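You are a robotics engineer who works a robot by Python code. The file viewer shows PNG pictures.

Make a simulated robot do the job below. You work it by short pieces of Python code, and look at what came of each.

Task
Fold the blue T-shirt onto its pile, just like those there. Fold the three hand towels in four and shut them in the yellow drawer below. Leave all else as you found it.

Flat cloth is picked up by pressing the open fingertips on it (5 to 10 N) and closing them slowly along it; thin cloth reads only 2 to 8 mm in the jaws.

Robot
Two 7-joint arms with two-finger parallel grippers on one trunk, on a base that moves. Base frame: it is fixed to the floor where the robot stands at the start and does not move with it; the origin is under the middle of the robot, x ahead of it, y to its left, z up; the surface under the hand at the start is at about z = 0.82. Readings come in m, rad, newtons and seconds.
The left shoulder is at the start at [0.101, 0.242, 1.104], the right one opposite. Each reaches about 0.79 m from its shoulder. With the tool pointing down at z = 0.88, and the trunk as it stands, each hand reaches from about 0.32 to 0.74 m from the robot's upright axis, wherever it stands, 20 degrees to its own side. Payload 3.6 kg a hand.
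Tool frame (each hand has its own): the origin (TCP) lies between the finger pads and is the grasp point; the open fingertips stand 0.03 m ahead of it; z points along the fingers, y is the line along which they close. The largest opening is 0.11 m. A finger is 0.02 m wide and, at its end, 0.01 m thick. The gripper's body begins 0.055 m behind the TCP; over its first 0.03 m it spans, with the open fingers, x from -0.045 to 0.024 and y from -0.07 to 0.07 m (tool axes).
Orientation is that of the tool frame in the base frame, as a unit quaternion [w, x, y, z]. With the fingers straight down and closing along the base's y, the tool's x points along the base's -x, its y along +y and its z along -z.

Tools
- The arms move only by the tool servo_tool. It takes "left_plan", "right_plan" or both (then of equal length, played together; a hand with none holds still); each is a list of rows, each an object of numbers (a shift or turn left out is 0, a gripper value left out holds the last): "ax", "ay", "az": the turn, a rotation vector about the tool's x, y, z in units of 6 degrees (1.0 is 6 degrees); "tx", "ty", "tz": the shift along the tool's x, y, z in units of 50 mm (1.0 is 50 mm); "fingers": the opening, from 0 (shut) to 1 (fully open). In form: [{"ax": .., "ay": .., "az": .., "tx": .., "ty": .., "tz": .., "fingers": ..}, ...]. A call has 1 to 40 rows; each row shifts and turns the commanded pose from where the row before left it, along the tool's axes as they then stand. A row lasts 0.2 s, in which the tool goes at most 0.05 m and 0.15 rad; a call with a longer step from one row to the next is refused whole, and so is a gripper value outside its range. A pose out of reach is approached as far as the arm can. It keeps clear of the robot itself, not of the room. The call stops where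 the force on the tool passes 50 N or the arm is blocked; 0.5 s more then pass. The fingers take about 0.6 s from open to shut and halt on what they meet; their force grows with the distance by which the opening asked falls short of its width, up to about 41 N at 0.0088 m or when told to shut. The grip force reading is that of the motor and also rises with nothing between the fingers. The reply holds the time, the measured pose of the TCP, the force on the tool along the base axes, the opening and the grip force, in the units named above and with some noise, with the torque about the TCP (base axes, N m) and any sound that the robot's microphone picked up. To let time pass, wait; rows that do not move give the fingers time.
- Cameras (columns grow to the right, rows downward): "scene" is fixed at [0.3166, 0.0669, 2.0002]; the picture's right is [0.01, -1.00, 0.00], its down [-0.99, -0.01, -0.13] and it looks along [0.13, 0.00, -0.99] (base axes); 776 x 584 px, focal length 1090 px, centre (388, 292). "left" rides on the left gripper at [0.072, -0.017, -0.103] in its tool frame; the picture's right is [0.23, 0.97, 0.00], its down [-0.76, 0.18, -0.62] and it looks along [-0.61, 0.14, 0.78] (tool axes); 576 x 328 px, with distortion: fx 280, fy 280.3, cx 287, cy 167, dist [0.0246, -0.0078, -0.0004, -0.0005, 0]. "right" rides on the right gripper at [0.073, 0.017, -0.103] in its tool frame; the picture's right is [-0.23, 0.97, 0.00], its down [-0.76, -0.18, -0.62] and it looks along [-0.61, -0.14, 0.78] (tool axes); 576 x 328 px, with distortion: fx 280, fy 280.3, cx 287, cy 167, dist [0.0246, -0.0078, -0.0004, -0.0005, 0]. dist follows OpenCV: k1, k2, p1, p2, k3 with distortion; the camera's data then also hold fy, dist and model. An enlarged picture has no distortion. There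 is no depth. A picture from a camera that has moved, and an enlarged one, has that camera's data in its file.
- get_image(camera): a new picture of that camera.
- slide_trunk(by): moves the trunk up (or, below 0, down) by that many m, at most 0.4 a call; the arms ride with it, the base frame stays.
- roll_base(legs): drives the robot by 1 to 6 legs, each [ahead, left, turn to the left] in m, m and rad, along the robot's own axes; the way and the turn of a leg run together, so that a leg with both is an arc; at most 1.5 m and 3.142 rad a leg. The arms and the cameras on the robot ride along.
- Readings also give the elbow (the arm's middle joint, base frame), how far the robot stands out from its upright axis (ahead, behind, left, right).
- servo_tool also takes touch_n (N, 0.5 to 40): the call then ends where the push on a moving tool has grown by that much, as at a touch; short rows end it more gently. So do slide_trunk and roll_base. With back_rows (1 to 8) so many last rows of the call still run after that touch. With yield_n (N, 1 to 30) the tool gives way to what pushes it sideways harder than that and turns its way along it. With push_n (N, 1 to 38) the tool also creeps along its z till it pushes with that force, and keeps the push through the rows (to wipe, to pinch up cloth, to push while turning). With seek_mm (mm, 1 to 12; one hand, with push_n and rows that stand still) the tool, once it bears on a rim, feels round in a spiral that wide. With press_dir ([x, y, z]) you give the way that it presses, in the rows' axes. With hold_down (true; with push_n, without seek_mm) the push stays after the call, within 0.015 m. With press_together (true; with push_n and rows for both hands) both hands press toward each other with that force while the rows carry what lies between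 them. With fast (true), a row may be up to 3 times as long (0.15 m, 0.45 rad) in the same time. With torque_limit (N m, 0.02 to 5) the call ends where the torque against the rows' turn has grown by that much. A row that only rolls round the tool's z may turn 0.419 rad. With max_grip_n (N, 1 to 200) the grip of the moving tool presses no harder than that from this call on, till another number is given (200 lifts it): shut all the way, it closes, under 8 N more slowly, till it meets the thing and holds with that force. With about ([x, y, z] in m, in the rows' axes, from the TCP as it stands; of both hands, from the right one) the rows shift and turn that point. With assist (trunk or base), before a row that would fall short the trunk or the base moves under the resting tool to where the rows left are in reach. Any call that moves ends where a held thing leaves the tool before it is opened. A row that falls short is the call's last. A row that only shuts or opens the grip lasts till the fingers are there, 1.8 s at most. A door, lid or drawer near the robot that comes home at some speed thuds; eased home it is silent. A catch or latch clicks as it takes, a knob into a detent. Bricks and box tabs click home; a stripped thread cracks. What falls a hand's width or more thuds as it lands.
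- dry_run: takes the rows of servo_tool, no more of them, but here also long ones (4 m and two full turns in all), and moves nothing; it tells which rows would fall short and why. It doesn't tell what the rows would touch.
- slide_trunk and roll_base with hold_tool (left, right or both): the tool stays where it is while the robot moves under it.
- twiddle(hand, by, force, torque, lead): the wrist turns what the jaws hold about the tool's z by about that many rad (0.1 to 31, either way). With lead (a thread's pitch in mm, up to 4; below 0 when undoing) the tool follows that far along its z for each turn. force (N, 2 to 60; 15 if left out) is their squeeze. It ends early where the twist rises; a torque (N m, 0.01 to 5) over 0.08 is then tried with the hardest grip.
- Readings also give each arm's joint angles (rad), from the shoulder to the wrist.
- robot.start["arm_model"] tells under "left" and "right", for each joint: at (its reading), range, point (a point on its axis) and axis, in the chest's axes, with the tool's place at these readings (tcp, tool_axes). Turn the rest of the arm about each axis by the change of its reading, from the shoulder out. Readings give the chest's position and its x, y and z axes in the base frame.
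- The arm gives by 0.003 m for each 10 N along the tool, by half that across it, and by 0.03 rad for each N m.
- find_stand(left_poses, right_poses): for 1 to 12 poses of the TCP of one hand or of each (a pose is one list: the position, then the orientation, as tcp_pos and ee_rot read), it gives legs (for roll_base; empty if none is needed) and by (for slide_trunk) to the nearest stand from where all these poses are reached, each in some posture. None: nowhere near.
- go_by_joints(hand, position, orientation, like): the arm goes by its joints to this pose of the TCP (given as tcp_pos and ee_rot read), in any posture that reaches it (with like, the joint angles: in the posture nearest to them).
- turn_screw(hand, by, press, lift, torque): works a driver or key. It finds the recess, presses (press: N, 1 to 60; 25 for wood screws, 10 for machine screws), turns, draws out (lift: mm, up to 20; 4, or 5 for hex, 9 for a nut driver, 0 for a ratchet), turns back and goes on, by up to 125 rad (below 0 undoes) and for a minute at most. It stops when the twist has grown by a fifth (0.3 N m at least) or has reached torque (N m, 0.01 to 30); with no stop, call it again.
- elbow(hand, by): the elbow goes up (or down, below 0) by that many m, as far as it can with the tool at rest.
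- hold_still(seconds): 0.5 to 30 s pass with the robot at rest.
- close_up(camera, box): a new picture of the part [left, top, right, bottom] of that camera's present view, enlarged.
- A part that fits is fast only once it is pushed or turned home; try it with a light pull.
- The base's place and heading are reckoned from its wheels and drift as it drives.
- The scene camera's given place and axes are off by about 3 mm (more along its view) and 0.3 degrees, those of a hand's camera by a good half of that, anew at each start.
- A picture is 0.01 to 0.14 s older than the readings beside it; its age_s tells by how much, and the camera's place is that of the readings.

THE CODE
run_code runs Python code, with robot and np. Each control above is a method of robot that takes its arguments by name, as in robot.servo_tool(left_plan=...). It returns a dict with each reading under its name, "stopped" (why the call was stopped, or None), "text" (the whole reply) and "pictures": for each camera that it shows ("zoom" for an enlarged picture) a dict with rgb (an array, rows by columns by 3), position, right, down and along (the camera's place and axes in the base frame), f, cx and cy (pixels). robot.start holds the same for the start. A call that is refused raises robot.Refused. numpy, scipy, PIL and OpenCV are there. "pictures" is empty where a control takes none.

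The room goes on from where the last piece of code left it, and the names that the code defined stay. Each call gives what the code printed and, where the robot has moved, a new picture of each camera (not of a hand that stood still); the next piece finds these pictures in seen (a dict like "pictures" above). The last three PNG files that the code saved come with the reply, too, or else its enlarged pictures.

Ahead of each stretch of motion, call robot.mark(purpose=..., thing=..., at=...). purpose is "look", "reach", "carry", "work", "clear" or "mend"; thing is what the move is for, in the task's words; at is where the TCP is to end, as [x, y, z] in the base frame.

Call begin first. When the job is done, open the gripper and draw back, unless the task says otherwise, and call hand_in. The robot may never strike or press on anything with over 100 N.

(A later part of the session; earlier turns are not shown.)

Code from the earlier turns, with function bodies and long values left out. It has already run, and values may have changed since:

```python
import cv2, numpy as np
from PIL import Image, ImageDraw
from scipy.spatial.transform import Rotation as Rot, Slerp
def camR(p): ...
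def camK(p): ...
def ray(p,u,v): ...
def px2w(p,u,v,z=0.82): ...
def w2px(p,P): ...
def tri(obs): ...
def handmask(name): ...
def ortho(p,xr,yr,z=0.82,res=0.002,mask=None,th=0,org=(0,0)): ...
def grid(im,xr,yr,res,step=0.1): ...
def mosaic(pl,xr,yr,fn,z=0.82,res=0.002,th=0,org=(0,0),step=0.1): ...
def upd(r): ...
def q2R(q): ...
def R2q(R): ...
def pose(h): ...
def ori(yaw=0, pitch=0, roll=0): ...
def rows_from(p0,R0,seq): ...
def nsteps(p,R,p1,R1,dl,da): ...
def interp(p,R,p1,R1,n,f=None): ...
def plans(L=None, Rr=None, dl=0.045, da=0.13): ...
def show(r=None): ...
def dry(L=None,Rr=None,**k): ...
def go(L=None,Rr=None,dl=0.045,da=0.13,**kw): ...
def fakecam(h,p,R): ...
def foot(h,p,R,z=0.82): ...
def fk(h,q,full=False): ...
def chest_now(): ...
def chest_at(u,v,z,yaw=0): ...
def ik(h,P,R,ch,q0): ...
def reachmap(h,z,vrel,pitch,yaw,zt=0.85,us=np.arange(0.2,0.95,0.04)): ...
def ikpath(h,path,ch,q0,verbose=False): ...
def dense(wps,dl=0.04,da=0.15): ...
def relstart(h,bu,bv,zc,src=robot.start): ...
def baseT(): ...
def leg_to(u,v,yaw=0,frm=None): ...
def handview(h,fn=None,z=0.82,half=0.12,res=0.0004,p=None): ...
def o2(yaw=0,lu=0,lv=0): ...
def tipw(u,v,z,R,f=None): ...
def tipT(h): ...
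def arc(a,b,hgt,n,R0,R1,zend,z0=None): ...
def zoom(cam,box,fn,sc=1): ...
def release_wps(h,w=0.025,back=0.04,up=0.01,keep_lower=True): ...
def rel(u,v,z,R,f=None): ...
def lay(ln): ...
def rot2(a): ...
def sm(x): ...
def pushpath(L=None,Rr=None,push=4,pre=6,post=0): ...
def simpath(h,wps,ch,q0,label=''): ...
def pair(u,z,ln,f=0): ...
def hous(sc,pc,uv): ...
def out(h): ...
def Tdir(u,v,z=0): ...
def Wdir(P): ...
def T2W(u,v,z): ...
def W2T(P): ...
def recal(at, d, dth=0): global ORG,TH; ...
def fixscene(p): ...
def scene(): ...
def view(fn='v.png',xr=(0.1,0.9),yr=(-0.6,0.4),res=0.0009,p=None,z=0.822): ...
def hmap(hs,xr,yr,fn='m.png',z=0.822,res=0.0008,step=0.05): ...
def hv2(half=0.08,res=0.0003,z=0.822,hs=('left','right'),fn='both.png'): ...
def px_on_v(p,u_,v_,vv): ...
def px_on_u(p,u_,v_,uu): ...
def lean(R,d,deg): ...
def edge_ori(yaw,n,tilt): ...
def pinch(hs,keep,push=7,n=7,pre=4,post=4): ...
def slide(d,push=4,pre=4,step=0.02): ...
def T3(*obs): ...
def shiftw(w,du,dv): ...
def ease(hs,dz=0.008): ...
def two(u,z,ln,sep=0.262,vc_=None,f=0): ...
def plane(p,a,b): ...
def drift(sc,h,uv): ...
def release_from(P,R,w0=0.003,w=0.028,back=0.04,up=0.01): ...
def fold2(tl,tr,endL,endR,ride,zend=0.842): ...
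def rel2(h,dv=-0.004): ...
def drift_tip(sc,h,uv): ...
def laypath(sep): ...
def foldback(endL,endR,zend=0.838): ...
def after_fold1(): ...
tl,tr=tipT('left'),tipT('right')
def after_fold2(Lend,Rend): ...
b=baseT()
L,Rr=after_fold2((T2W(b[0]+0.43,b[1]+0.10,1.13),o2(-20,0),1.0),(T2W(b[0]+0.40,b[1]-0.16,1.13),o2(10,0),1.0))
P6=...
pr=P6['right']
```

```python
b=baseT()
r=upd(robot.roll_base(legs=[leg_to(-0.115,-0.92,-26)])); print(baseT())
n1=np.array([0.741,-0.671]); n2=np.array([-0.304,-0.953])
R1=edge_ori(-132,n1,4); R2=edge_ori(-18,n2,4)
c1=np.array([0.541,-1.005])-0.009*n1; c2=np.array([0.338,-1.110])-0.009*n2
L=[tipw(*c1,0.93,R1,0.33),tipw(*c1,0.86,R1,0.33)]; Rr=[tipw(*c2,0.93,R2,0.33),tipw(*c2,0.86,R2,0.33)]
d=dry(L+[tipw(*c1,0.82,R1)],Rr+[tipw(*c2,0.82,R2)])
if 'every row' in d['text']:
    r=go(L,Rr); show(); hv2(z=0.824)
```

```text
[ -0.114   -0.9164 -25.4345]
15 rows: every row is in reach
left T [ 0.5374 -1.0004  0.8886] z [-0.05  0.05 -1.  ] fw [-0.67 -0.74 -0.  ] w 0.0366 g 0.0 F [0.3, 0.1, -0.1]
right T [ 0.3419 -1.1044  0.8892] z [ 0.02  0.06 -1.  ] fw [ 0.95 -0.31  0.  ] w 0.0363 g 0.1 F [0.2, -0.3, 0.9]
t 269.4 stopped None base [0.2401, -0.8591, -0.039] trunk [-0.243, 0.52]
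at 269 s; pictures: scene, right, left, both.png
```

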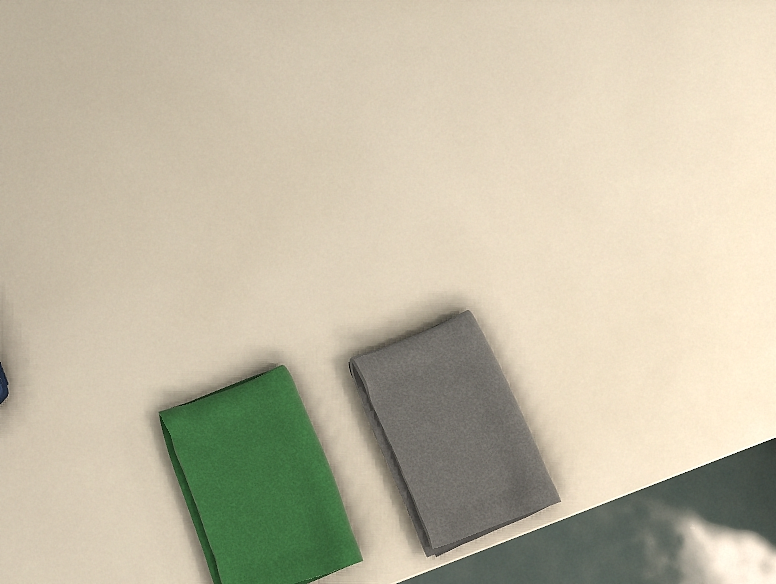

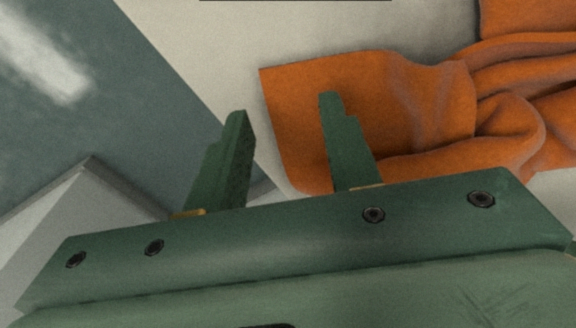

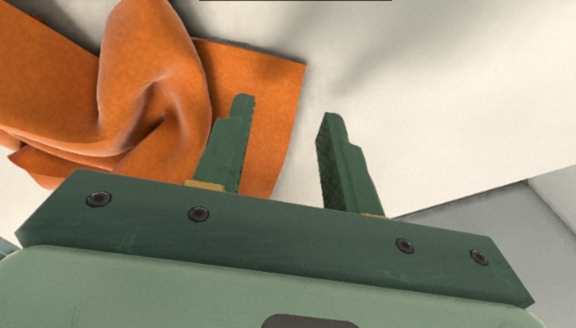

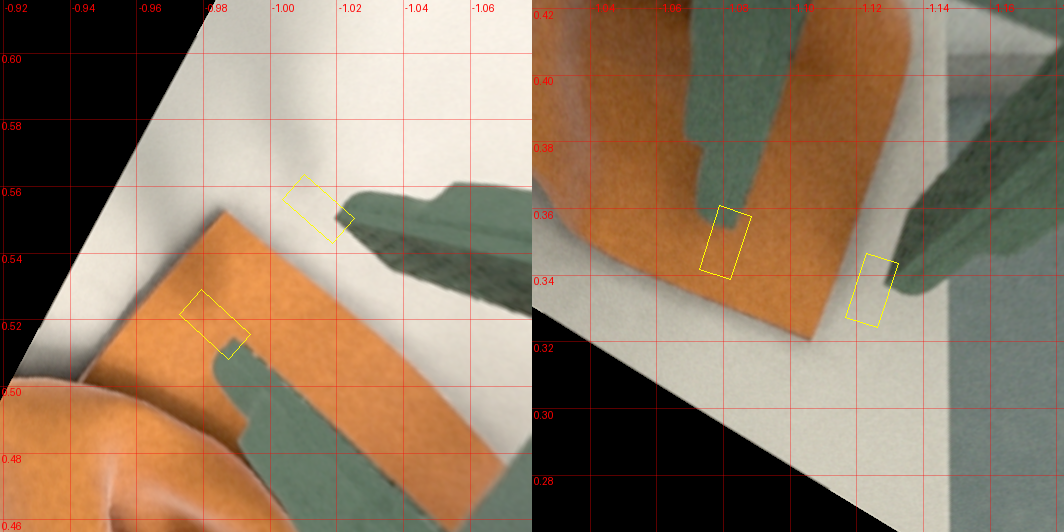

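```python
r=go([tipw(0.535,-0.992,0.845,R1),tipw(0.535,-0.992,0.828,R1)],[tipw(c2[0],c2[1]+0.001,0.845,R2),tipw(c2[0],c2[1]+0.001,0.828,R2)])
r=pinch(['left','right'],{'left':-n1,'right':-n2}); show(); tl,tr=tipT('left'),tipT('right'); print(tl,tr)
r=ease(['left','right']); show()
zoom('left',[180,10,420,180],'z1.png',1.3); zoom('right',[170,10,410,180],'z2.png',1.3)
```

```text
left T [ 0.5249 -0.9831  0.8564] z [-0.05  0.05 -1.  ] fw [-0.67 -0.74  0.  ] w 0.0028 g 41.1 F [1.9, 0.0, 5.7]
right T [ 0.3444 -1.087   0.8535] z [ 0.02  0.07 -1.  ] fw [ 0.95 -0.31 -0.  ] w 0.006 g 4.5 F [0.4, -1.7, 6.8]
t 273.6 stopped None base [0.2401, -0.8591, -0.039] trunk [-0.243, 0.52]
[ 0.5233 -0.9817  0.8265] [ 0.345  -1.0849  0.8236]
left T [ 0.5253 -0.983   0.8612] z [-0.06  0.05 -1.  ] fw [-0.67 -0.74  0.  ] w 0.0028 g 40.8 F [0.3, 0.2, -0.3]
right T [ 0.3445 -1.0869  0.859 ] z [ 0.02  0.07 -1.  ] fw [ 0.95 -0.31 -0.  ] w 0.006 g 4.8 F [0.8, -0.3, 0.2]
t 274.8 stopped None base [0.2401, -0.8591, -0.039] trunk [-0.243, 0.52]
at 275 s; pictures: scene, right, left, z1.png, z2.png
```

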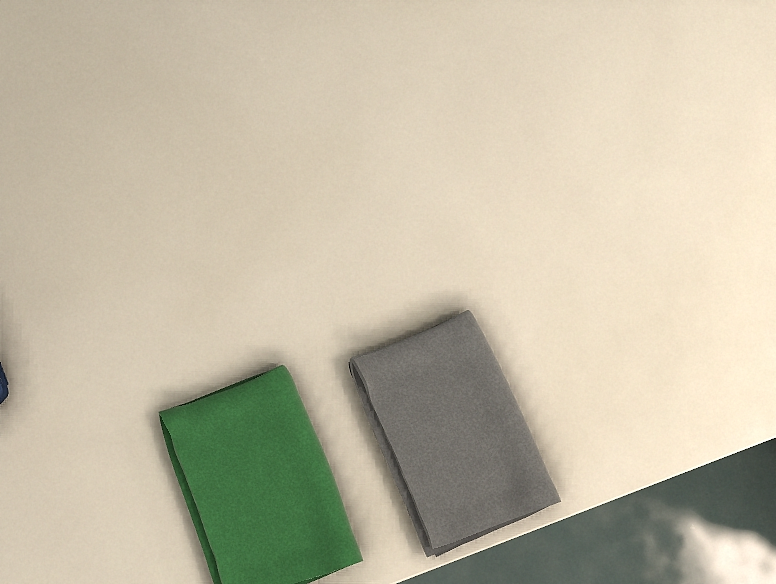

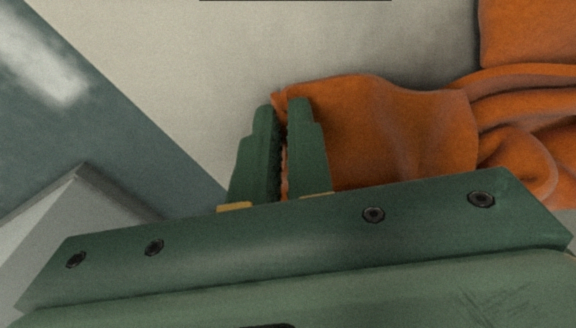

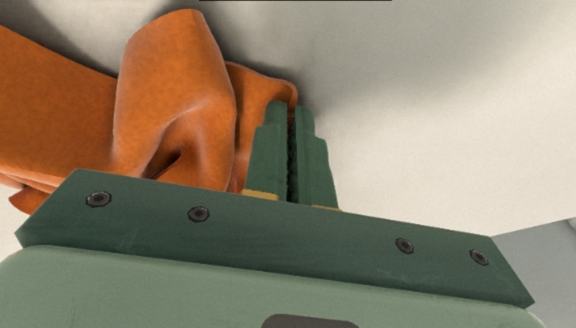

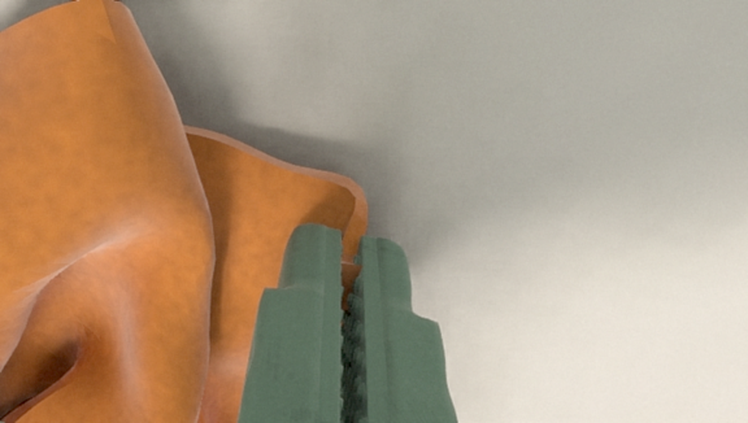

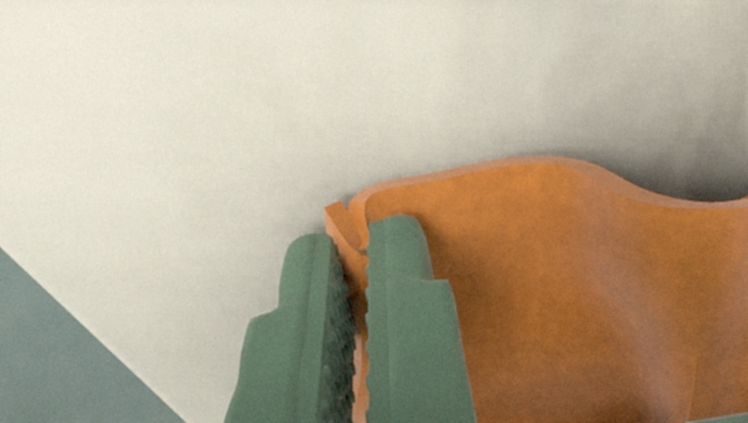

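```python
robot.mark(purpose='carry',thing='orange hand towel, hang it open and take it to the free table',at=list(T2W(0.38,-1.01,1.34)))
b=baseT()
def twob(ru,rv,z,ln,sep,extra=0,yl=0,yr=0):
    a=b[2]+extra; m=b[:2]+rot2(b[2])@np.array([ru,rv]); hf=rot2(a)@np.array([0,sep/2]); Rz=Rot.from_euler('z',np.radians(a))
    return tipw(*(m+hf),z,Rz*o2(-90+yl,ln),0),tipw(*(m-hf),z,Rz*o2(90+yr,ln),0)
W=[twob(0.545,0.128,0.89,0,0.225,-30,10,-30),twob(0.535,0.11,1.0,8,0.24,-20,0,-8),twob(0.51,0.06,1.17,32,0.248,-8),twob(0.49,0.0,1.32,50,0.25,0)]
L=[w[0] for w in W]; Rr=[w[1] for w in W]
d=dry(L,Rr)
if 'every row' in d['text']:
    r=go(L,Rr); show()
```

```text
18 rows: every row is in reach
left T [ 0.3606 -1.0032  1.3387] z [ 0.69 -0.33 -0.64] fw [-0.43 -0.9  -0.  ] w 0.0025 g 40.9 F [1.3, -0.1, -0.6]
right T [ 0.2529 -1.2303  1.3383] z [ 0.69 -0.32 -0.65] fw [0.43 0.9  0.  ] w 0.0057 g 4.6 F [0.6, 0.0, -0.2]
t 279.7 stopped None base [0.2401, -0.8591, -0.039] trunk [-0.243, 0.52]
at 280 s; pictures: scene, right, left
```

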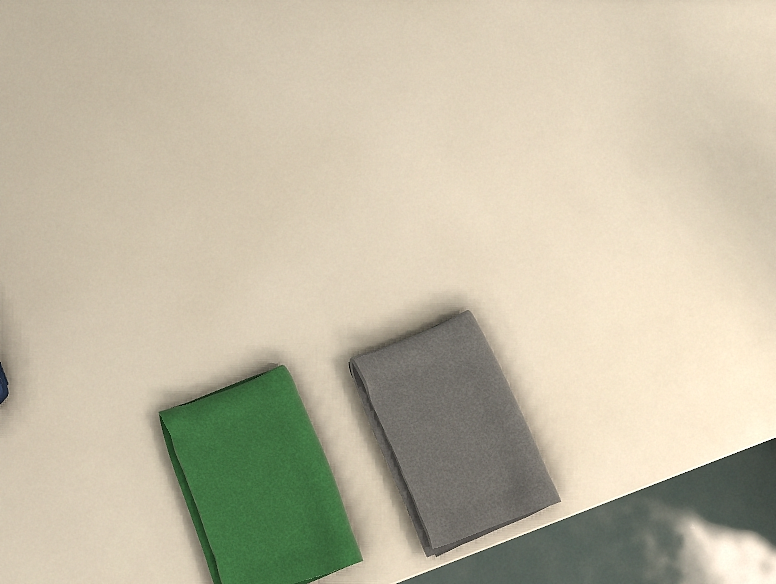

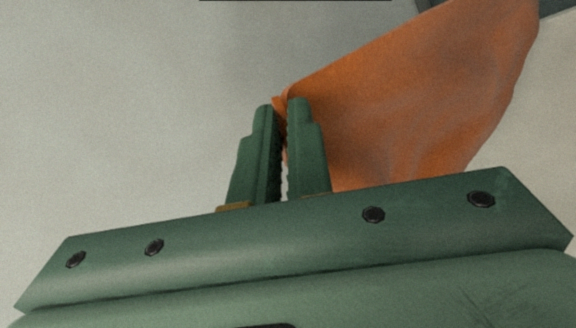

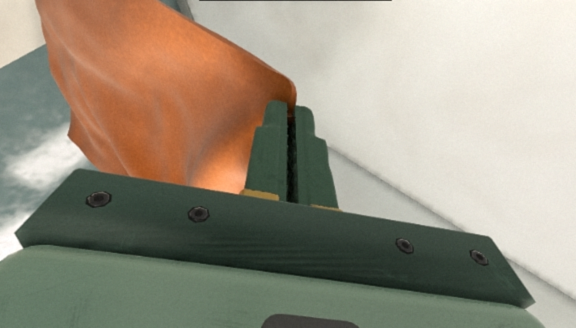

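```python
r=upd(robot.roll_base(legs=[leg_to(-0.205,-0.395,0)])); print(baseT(),tipT('left'),tipT('right')); show(); view()
```

```text
[-0.2064 -0.3961  0.7496] [ 0.2788 -0.2644  1.3199] [ 0.2816 -0.5159  1.3202]
left T [ 0.2557 -0.2646  1.3391] z [ 0.77  0.   -0.64] fw [ 0. -1. -0.] w 0.0025 g 41.3 F [0.7, 0.6, -0.6]
right T [ 0.2587 -0.5162  1.3396] z [ 0.76  0.01 -0.65] fw [-0.01  1.   -0.  ] w 0.0057 g 4.3 F [0.7, 0.4, 0.3]
t 286.2 stopped None base [-0.0498, -0.4173, 0.418] trunk [-0.242, 0.521]
at 286 s; pictures: scene, right, left, v.png
```

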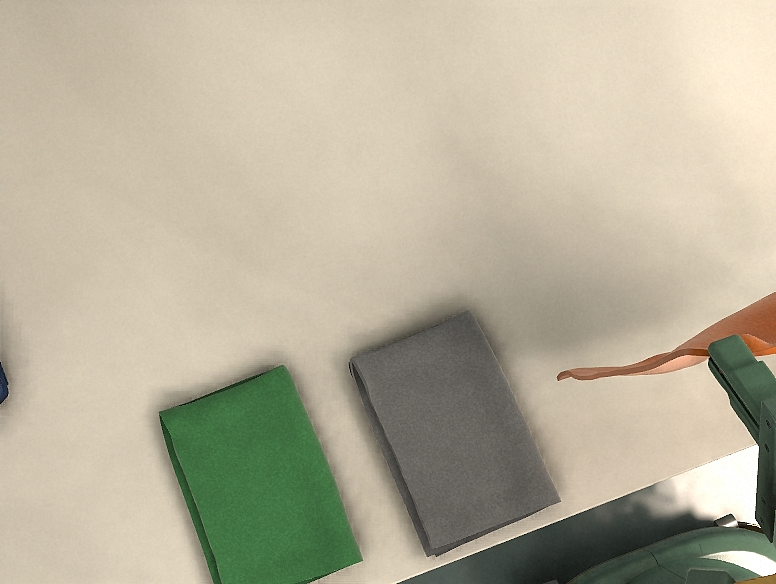

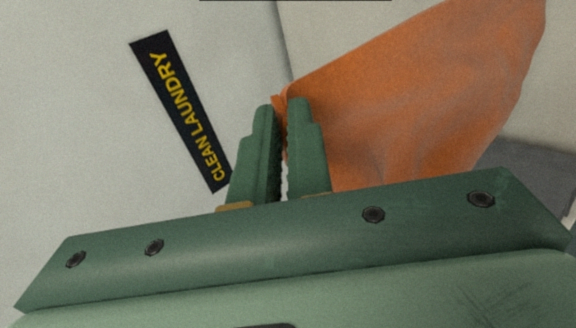

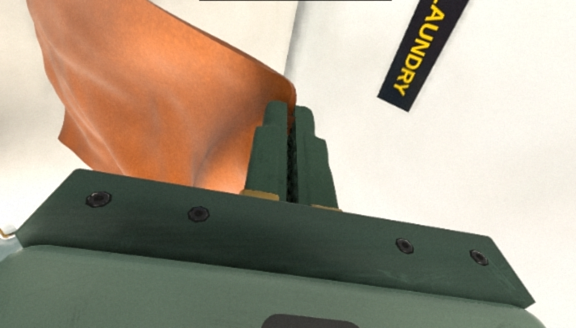

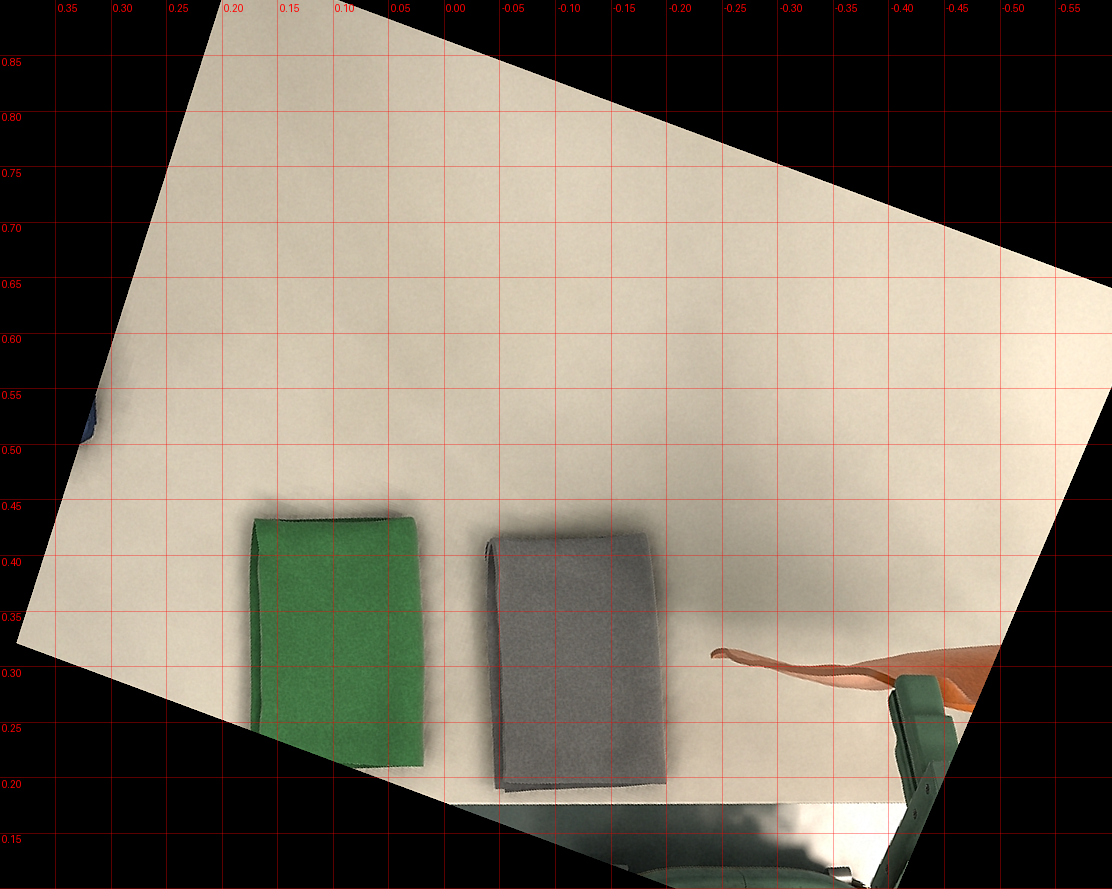

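```python
a1,d1=drift_tip(seen['scene'],'left',(723,340))
recal(a1,d1,0); print(baseT(),tipT('left'),tipT('right'))
vc=-0.39
L,Rr=laypath(0.259)
if L and np.linalg.norm(d1)<0.04:
    robot.mark(purpose='work',thing='orange hand towel, lay it flat',at=list(L[-1][0]))
    r=go(L,Rr,dl=0.035); show(); view(xr=(0.1,0.75),yr=(-0.65,-0.1),res=0.0006)
```

```text
left at [ 0.286 -0.264] scene-odo [ 0.0186 -0.0007]
[-0.1878 -0.3967  0.7496] [ 0.2974 -0.2651  1.3199] [ 0.3002 -0.5166  1.3202]
24 rows: every row is in reach
0.145 42 1.26
left T [ 0.5323 -0.262   1.0016] z [ 0.64  0.   -0.77] fw [ 0. -1. -0.] w 0.0025 g 41.3 F [1.0, 0.8, -0.6]
right T [ 0.5343 -0.519   1.0019] z [ 0.64  0.   -0.77] fw [-0.  1.  0.] w 0.0057 g 4.2 F [0.5, 0.1, 0.0]
t 294.4 stopped None base [-0.0495, -0.4175, 0.418] trunk [-0.242, 0.521]
at 294 s; pictures: scene, right, left, v.png
```

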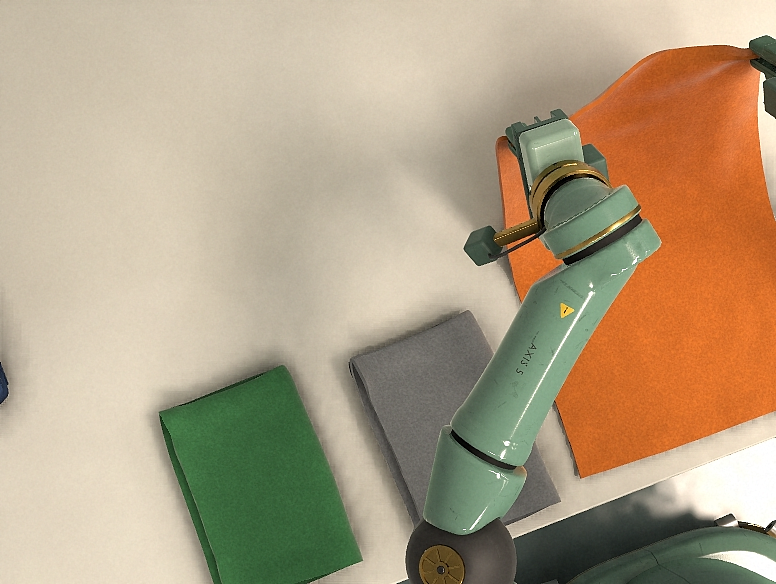

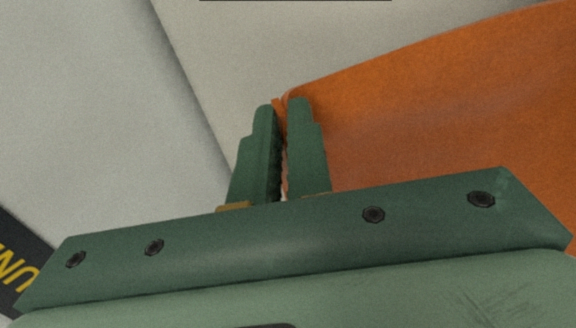

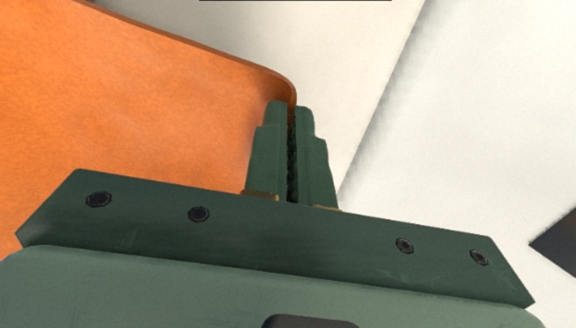

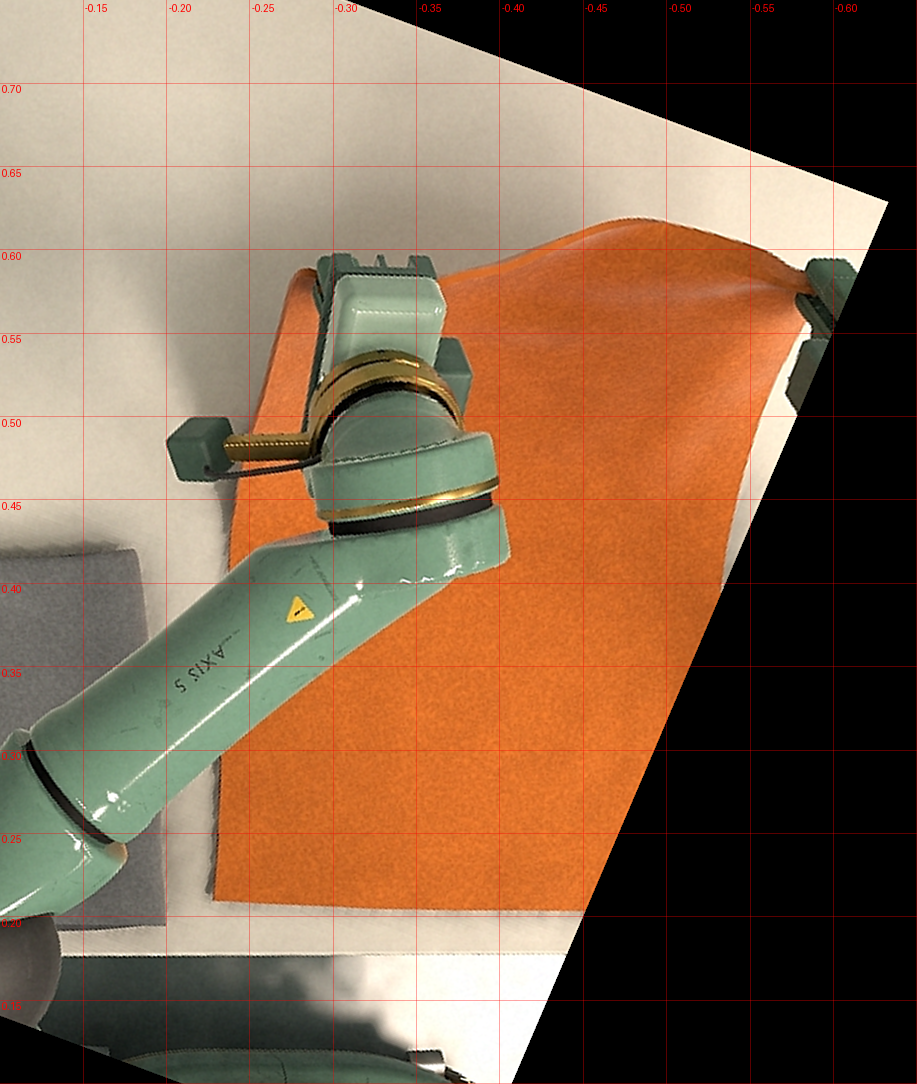

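```python
import inspect
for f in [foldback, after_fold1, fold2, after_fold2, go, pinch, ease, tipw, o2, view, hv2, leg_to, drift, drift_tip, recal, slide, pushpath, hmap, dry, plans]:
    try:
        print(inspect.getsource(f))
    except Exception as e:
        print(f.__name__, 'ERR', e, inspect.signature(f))
show()
print(tipT('left'),tipT('right'))
view((0.15,0.8),(-0.55,0.1),0.001)
```

```text
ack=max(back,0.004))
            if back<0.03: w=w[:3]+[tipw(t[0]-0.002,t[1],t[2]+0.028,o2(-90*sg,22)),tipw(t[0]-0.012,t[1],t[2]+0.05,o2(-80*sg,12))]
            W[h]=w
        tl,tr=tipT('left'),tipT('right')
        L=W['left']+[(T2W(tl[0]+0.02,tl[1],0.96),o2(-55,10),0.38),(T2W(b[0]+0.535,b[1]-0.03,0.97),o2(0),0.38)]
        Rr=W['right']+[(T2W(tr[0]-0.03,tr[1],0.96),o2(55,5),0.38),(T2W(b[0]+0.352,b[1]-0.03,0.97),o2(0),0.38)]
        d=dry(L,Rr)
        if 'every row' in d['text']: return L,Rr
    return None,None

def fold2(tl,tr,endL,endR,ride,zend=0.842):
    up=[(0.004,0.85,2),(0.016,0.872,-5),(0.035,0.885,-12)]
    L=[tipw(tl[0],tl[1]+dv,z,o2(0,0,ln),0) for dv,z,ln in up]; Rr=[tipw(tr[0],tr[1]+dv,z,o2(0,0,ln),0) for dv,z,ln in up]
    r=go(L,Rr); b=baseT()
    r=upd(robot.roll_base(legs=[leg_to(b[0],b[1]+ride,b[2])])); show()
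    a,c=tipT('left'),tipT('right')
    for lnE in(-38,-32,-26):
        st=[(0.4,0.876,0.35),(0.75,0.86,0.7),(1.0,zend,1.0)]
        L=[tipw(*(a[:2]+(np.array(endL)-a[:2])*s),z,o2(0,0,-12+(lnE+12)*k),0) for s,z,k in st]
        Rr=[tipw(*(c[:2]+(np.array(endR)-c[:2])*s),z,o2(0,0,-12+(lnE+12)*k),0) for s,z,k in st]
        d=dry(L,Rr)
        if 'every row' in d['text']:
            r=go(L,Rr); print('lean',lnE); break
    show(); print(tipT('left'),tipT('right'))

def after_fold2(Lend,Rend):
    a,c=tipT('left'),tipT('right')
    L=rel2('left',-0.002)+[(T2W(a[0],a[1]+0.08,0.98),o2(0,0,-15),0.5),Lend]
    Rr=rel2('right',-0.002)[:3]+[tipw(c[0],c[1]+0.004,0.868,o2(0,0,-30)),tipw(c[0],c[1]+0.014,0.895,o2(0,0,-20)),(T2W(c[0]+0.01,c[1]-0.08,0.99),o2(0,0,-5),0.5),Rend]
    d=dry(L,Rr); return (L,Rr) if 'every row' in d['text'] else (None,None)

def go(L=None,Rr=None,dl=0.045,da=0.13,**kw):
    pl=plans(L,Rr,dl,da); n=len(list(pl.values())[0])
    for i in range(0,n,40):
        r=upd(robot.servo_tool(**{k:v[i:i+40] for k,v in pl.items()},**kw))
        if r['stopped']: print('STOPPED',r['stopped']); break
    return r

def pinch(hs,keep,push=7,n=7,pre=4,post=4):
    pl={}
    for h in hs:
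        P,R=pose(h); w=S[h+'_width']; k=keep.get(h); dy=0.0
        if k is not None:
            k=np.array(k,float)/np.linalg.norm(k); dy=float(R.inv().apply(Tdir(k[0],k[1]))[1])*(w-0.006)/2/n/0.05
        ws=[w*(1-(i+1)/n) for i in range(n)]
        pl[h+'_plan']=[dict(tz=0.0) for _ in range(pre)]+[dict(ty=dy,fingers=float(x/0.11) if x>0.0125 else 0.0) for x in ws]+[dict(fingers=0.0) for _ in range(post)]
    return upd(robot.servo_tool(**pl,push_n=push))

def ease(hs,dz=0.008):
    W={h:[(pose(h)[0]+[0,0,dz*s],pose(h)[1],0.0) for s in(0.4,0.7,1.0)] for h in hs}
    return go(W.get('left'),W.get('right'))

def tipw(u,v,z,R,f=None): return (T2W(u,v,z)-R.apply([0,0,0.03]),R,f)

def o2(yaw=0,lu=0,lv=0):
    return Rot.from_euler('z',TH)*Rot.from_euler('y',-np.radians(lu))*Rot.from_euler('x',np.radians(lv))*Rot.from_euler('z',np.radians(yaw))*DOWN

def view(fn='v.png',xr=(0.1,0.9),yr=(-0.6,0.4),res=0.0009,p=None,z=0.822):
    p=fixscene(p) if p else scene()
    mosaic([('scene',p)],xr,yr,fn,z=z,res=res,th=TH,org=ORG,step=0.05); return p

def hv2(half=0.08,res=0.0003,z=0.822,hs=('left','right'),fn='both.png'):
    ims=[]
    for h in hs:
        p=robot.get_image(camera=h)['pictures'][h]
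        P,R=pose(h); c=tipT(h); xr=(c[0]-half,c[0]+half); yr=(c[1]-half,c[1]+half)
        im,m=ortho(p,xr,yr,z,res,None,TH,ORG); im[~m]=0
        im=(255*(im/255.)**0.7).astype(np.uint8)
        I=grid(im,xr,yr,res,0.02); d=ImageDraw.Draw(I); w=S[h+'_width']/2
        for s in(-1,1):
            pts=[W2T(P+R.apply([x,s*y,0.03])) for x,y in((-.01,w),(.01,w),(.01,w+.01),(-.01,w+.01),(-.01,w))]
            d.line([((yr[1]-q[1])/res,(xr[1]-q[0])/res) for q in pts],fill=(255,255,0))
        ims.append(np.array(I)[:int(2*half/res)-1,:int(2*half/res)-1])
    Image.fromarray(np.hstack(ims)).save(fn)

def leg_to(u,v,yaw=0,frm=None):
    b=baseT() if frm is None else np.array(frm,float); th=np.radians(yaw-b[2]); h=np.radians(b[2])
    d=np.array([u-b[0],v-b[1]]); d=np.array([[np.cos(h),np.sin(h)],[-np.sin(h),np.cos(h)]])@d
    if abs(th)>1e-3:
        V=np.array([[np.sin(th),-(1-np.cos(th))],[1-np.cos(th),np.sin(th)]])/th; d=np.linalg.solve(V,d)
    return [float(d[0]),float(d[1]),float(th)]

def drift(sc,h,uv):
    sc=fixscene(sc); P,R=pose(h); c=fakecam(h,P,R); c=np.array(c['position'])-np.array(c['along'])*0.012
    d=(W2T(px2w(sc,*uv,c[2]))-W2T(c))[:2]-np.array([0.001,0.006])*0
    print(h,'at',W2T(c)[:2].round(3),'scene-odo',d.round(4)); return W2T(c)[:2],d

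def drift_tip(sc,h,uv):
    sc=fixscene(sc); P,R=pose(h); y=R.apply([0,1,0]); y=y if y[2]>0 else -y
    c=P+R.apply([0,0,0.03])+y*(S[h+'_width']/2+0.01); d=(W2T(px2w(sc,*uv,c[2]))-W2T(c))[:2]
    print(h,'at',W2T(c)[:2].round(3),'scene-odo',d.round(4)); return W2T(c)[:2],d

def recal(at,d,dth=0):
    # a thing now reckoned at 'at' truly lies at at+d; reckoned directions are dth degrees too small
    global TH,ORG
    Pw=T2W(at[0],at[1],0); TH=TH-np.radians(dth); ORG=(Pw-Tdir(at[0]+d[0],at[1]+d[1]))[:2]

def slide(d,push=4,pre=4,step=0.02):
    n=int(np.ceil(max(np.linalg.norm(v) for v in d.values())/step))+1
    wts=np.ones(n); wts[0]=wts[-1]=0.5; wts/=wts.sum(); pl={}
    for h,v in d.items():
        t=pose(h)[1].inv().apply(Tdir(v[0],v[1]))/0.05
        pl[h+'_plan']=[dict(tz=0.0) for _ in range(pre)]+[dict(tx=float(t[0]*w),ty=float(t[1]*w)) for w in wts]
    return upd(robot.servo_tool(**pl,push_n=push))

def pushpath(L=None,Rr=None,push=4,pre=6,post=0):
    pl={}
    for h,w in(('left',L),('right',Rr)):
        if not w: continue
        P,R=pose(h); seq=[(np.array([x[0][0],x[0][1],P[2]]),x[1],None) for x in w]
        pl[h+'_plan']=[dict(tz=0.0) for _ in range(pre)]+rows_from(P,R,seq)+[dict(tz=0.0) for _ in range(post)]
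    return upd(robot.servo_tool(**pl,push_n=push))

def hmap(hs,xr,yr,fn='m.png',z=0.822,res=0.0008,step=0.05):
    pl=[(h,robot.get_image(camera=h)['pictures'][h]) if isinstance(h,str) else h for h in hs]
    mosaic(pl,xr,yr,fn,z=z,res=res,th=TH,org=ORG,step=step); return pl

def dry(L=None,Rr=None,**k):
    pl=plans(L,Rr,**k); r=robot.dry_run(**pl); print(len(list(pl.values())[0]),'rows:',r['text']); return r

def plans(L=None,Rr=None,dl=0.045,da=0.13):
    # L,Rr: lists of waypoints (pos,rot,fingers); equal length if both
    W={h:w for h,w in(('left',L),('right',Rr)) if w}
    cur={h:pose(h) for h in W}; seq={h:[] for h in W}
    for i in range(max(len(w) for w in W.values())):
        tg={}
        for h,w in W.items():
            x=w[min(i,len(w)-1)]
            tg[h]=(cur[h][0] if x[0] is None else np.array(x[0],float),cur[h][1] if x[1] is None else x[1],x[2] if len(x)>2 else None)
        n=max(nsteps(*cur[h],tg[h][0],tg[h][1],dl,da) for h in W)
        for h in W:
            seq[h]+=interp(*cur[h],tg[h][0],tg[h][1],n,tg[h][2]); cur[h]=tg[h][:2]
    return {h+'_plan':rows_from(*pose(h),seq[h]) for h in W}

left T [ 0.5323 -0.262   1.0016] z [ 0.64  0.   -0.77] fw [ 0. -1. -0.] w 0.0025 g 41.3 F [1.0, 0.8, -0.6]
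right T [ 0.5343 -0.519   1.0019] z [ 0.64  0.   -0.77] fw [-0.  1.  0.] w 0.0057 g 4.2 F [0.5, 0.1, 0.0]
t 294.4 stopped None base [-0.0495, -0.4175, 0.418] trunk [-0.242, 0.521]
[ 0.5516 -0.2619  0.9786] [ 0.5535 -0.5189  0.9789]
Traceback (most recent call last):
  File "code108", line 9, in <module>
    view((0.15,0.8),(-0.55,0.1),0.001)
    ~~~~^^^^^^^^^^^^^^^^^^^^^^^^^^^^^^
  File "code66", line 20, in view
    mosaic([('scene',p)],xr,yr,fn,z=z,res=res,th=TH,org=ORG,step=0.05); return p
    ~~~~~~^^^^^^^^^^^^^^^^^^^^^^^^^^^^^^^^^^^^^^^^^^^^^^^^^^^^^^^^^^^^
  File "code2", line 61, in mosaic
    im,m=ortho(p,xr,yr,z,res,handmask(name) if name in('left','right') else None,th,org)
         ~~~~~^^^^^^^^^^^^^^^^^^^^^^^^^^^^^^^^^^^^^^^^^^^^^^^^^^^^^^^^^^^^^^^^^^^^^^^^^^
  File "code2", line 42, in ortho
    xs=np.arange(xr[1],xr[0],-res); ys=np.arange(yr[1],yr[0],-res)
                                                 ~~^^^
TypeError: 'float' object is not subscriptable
at 294 s; pictures: none, as the robot has not moved
```

```python
view('v.png',(0.15,0.8),(-0.55,0.1),0.0008)
```

```text
at 294 s; pictures: v.png
```

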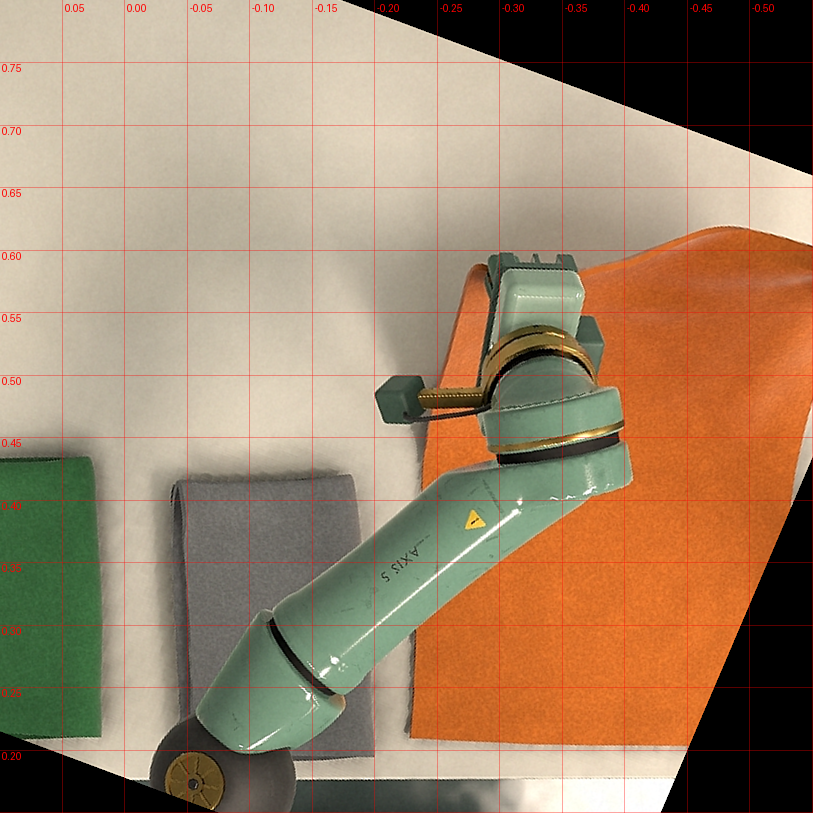

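```python
a=robot.get_image(camera='left')['pictures']['left']; b=robot.get_image(camera='right')['pictures']['right']
Image.fromarray(np.hstack([a['rgb'],b['rgb']])).save('both.png')
sc=scene()
print(drift(sc,'left',(483,246)))
L,Rr=foldback((0.232,-0.246),(0.227,-0.508),0.84)
hmap(['left','right'],(0.1,0.7),(-0.75,-0.1),'m.png')
```

```text
left at [ 0.446 -0.183] scene-odo [ 0.0002 -0.0009]
(array([ 0.4457, -0.1831]), array([ 0.0002, -0.0009]))
lean 34
at 294 s; pictures: scene, both.png, m.png
```

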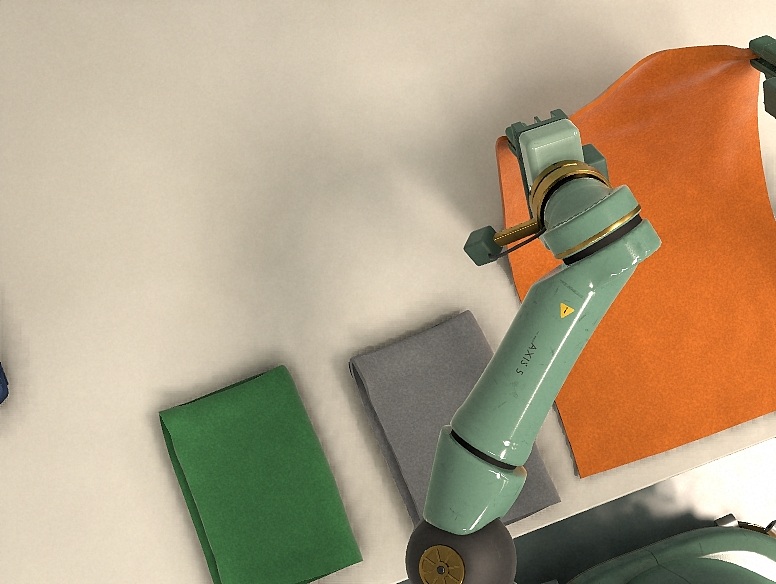

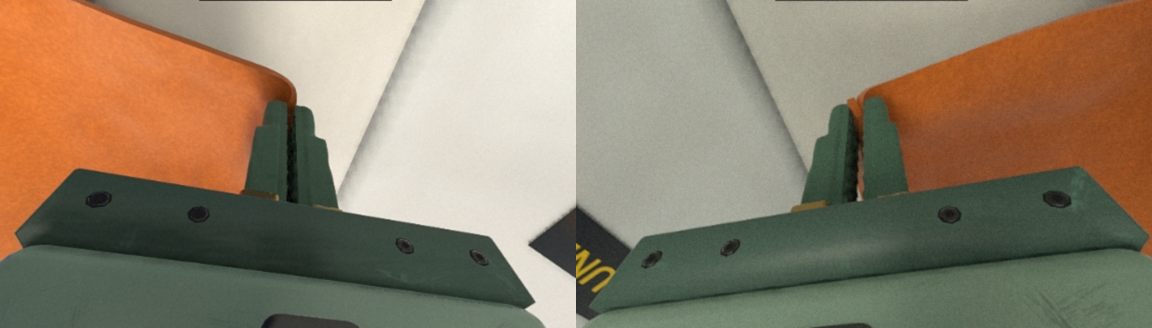

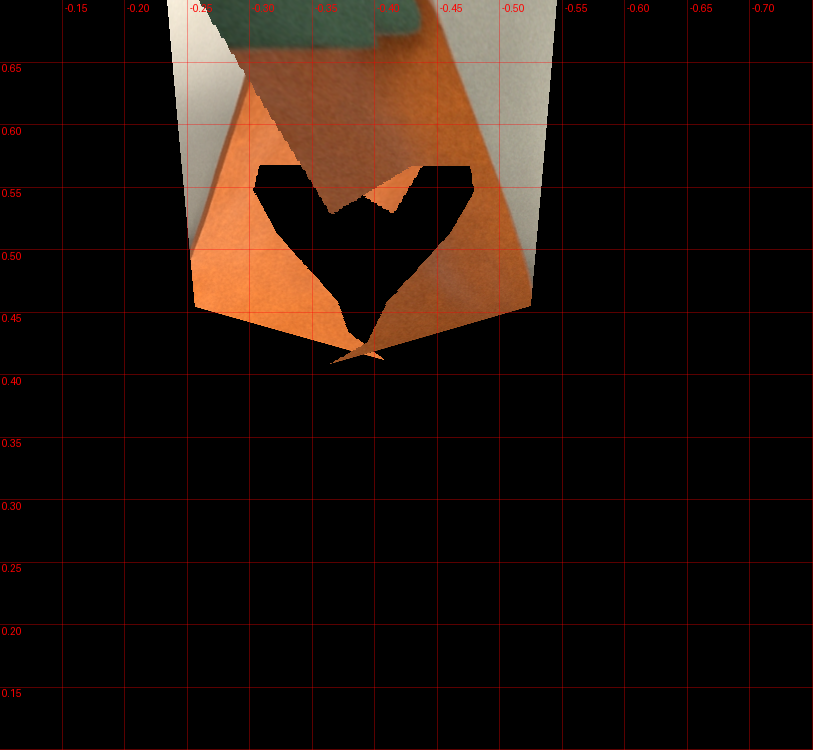

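```python
L,Rr=foldback((0.232,-0.245),(0.227,-0.509),0.84)
robot.mark(purpose='work',thing='orange hand towel',at=[float(x) for x in L[-1][0]])
r=go(L,Rr,dl=0.035); show(); print(tipT('left'),tipT('right'))
view('v.png',(0.1,0.6),(-0.6,-0.05),0.0007)
hv2(0.08,0.0003,0.825)
```

```text
lean 34
left T [ 0.2146 -0.2425  0.8646] z [ 0.56 -0.01 -0.83] fw [-0.02 -1.   -0.  ] w 0.0025 g 41.0 F [1.1, 0.3, -0.1]
right T [ 0.2108 -0.5062  0.8653] z [ 0.56 -0.01 -0.83] fw [0.02 1.   0.01] w 0.0057 g 4.1 F [1.1, 0.1, 1.1]
t 298.2 stopped None base [-0.0495, -0.4175, 0.418] trunk [-0.242, 0.521]
[ 0.2313 -0.2428  0.8397] [ 0.2276 -0.5065  0.8404]
at 298 s; pictures: scene, right, left, v.png, both.png
```

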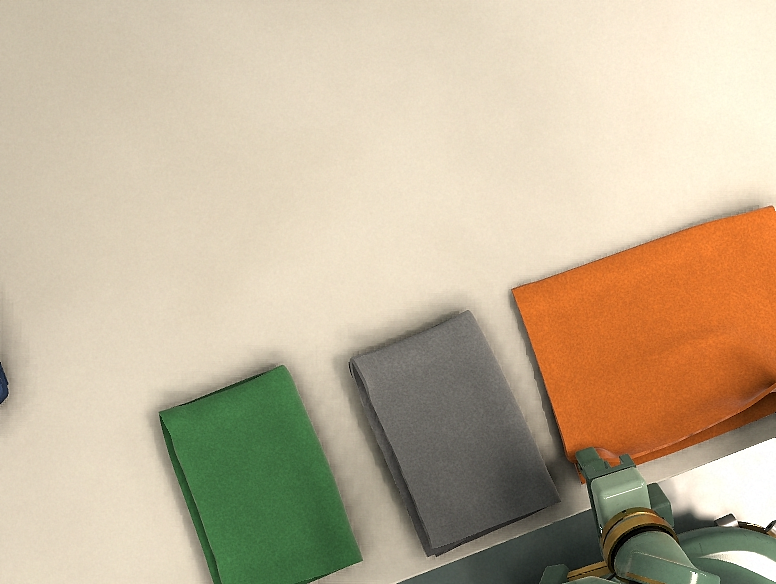

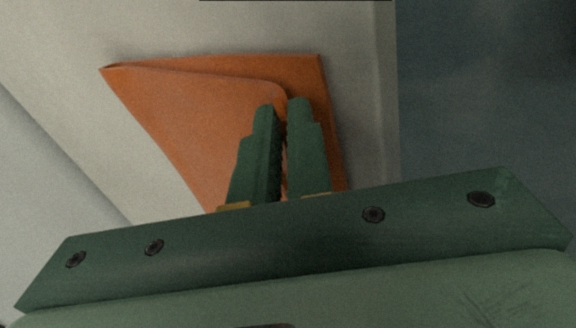

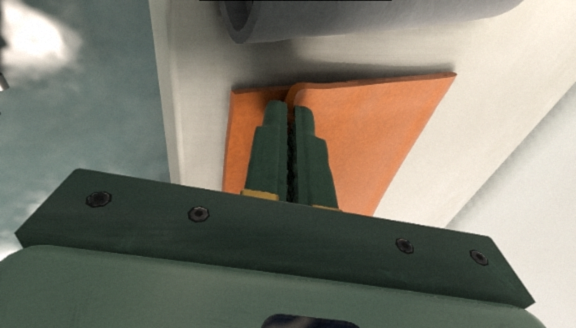

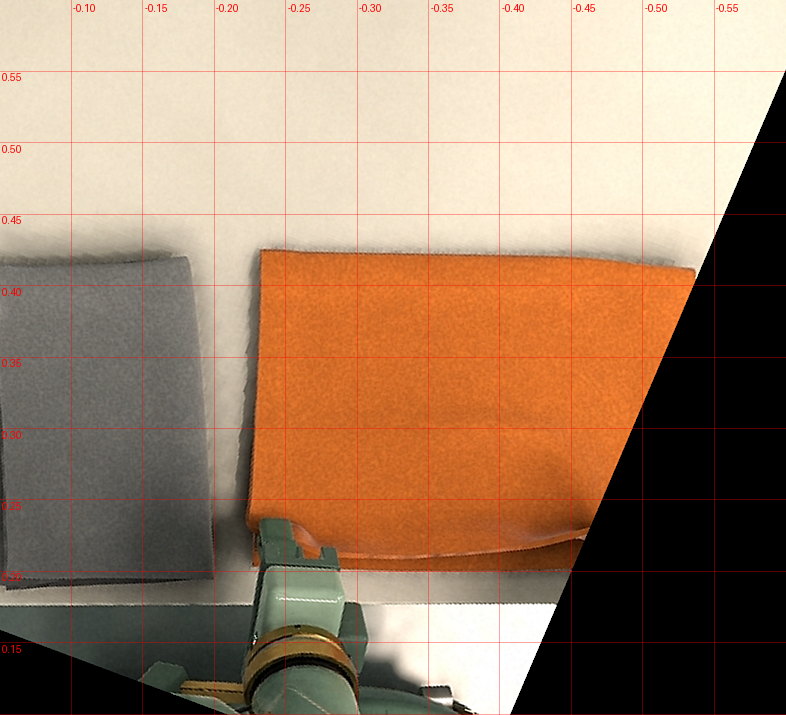

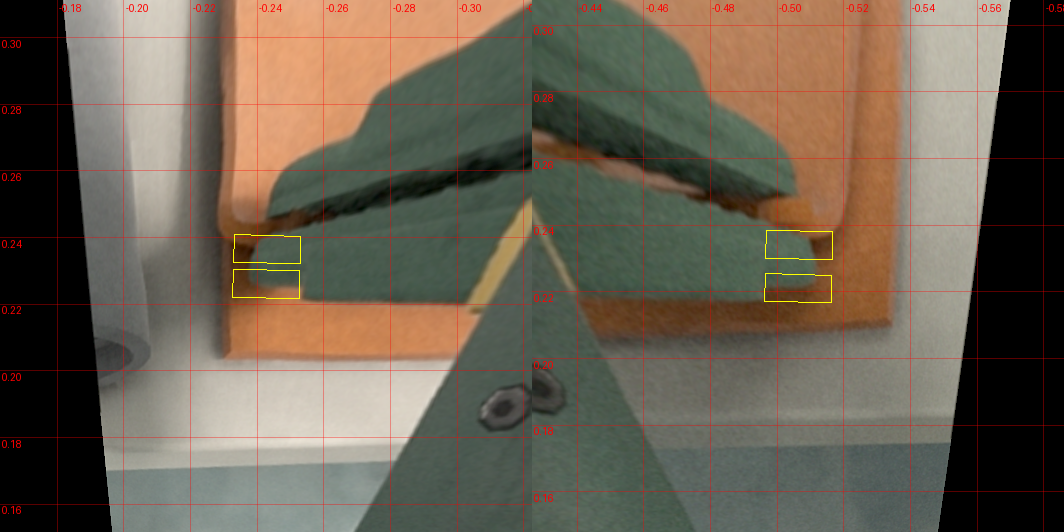

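```python
L,Rr=after_fold1()
sh=Tdir(0.006,-0.003); shl=Tdir(0.0,-0.003)
PL,RL=pose('left'); PR,RR=pose('right')
L=[(PL+shl,RL,0.0)]+[(w[0]+shl,)+tuple(w[1:]) for w in L[:-2]]+L[-2:]
Rr=[(PR+sh,RR,0.0)]+[(w[0]+sh,)+tuple(w[1:]) for w in Rr[:-2]]+Rr[-2:]
for w in L: print(W2T(w[0]).round(3),w[2])
for w in Rr: print(W2T(w[0]).round(3),w[2])
d=dry(L,Rr)
```

```text
19 rows: left hand would fall short: row 5 (row 5: joint 4 at its end (1 is at the shoulder); short by 0.021 m and 0.0 rad; another posture of the arm reaches the last pose; with assist the robot looks for a place from which the rows are in reach)
19 rows: every row is in reach
[ 0.215 -0.245  0.865] 0.0
[ 0.219 -0.246  0.864] 0.2545454545454546
[ 0.225 -0.246  0.869] 0.2545454545454546
[ 0.223 -0.246  0.872] 0.2545454545454546
[ 0.218 -0.246  0.895] None
[ 0.213 -0.246  0.919] None
[ 0.251 -0.243  0.96 ] 0.38
[ 0.347 -0.427  0.97 ] 0.38
[ 0.217 -0.509  0.865] 0.0
[ 0.221 -0.509  0.865] 0.2545454545454546
[ 0.227 -0.509  0.869] 0.2545454545454546
[ 0.225 -0.509  0.873] 0.2545454545454546
[ 0.22  -0.509  0.896] None
[ 0.215 -0.509  0.92 ] None
[ 0.198 -0.506  0.96 ] 0.38
[ 0.164 -0.427  0.97 ] 0.38
20 rows: every row is in reach
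at 298 s; pictures: scene
```

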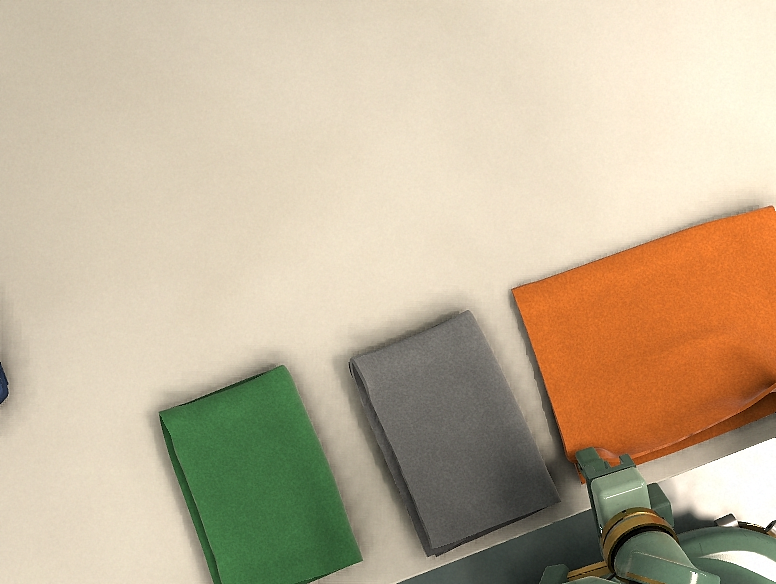

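```python
robot.mark(purpose='clear',thing='orange hand towel',at=[float(x) for x in L[-1][0]])
r=go(L,Rr); show()
view('v.png',(0.1,0.6),(-0.6,-0.05),0.0007)
hmap(['left','right'],(0.1,0.6),(-0.7,-0.15),'m.png',z=0.826,res=0.0007)
```

```text
left T [ 0.3464 -0.4278  0.9708] z [ 0.  0. -1.] fw [1. 0. 0.] w 0.0416 g 0.1 F [0.4, 0.4, -0.1]
right T [ 0.1641 -0.4271  0.969 ] z [ 0.   -0.01 -1.  ] fw [ 1.   -0.01  0.  ] w 0.0416 g 0.0 F [0.6, -0.3, 0.6]
t 302.7 stopped None base [-0.0495, -0.4175, 0.418] trunk [-0.242, 0.521]
at 303 s; pictures: scene, right, left, v.png, m.png
```

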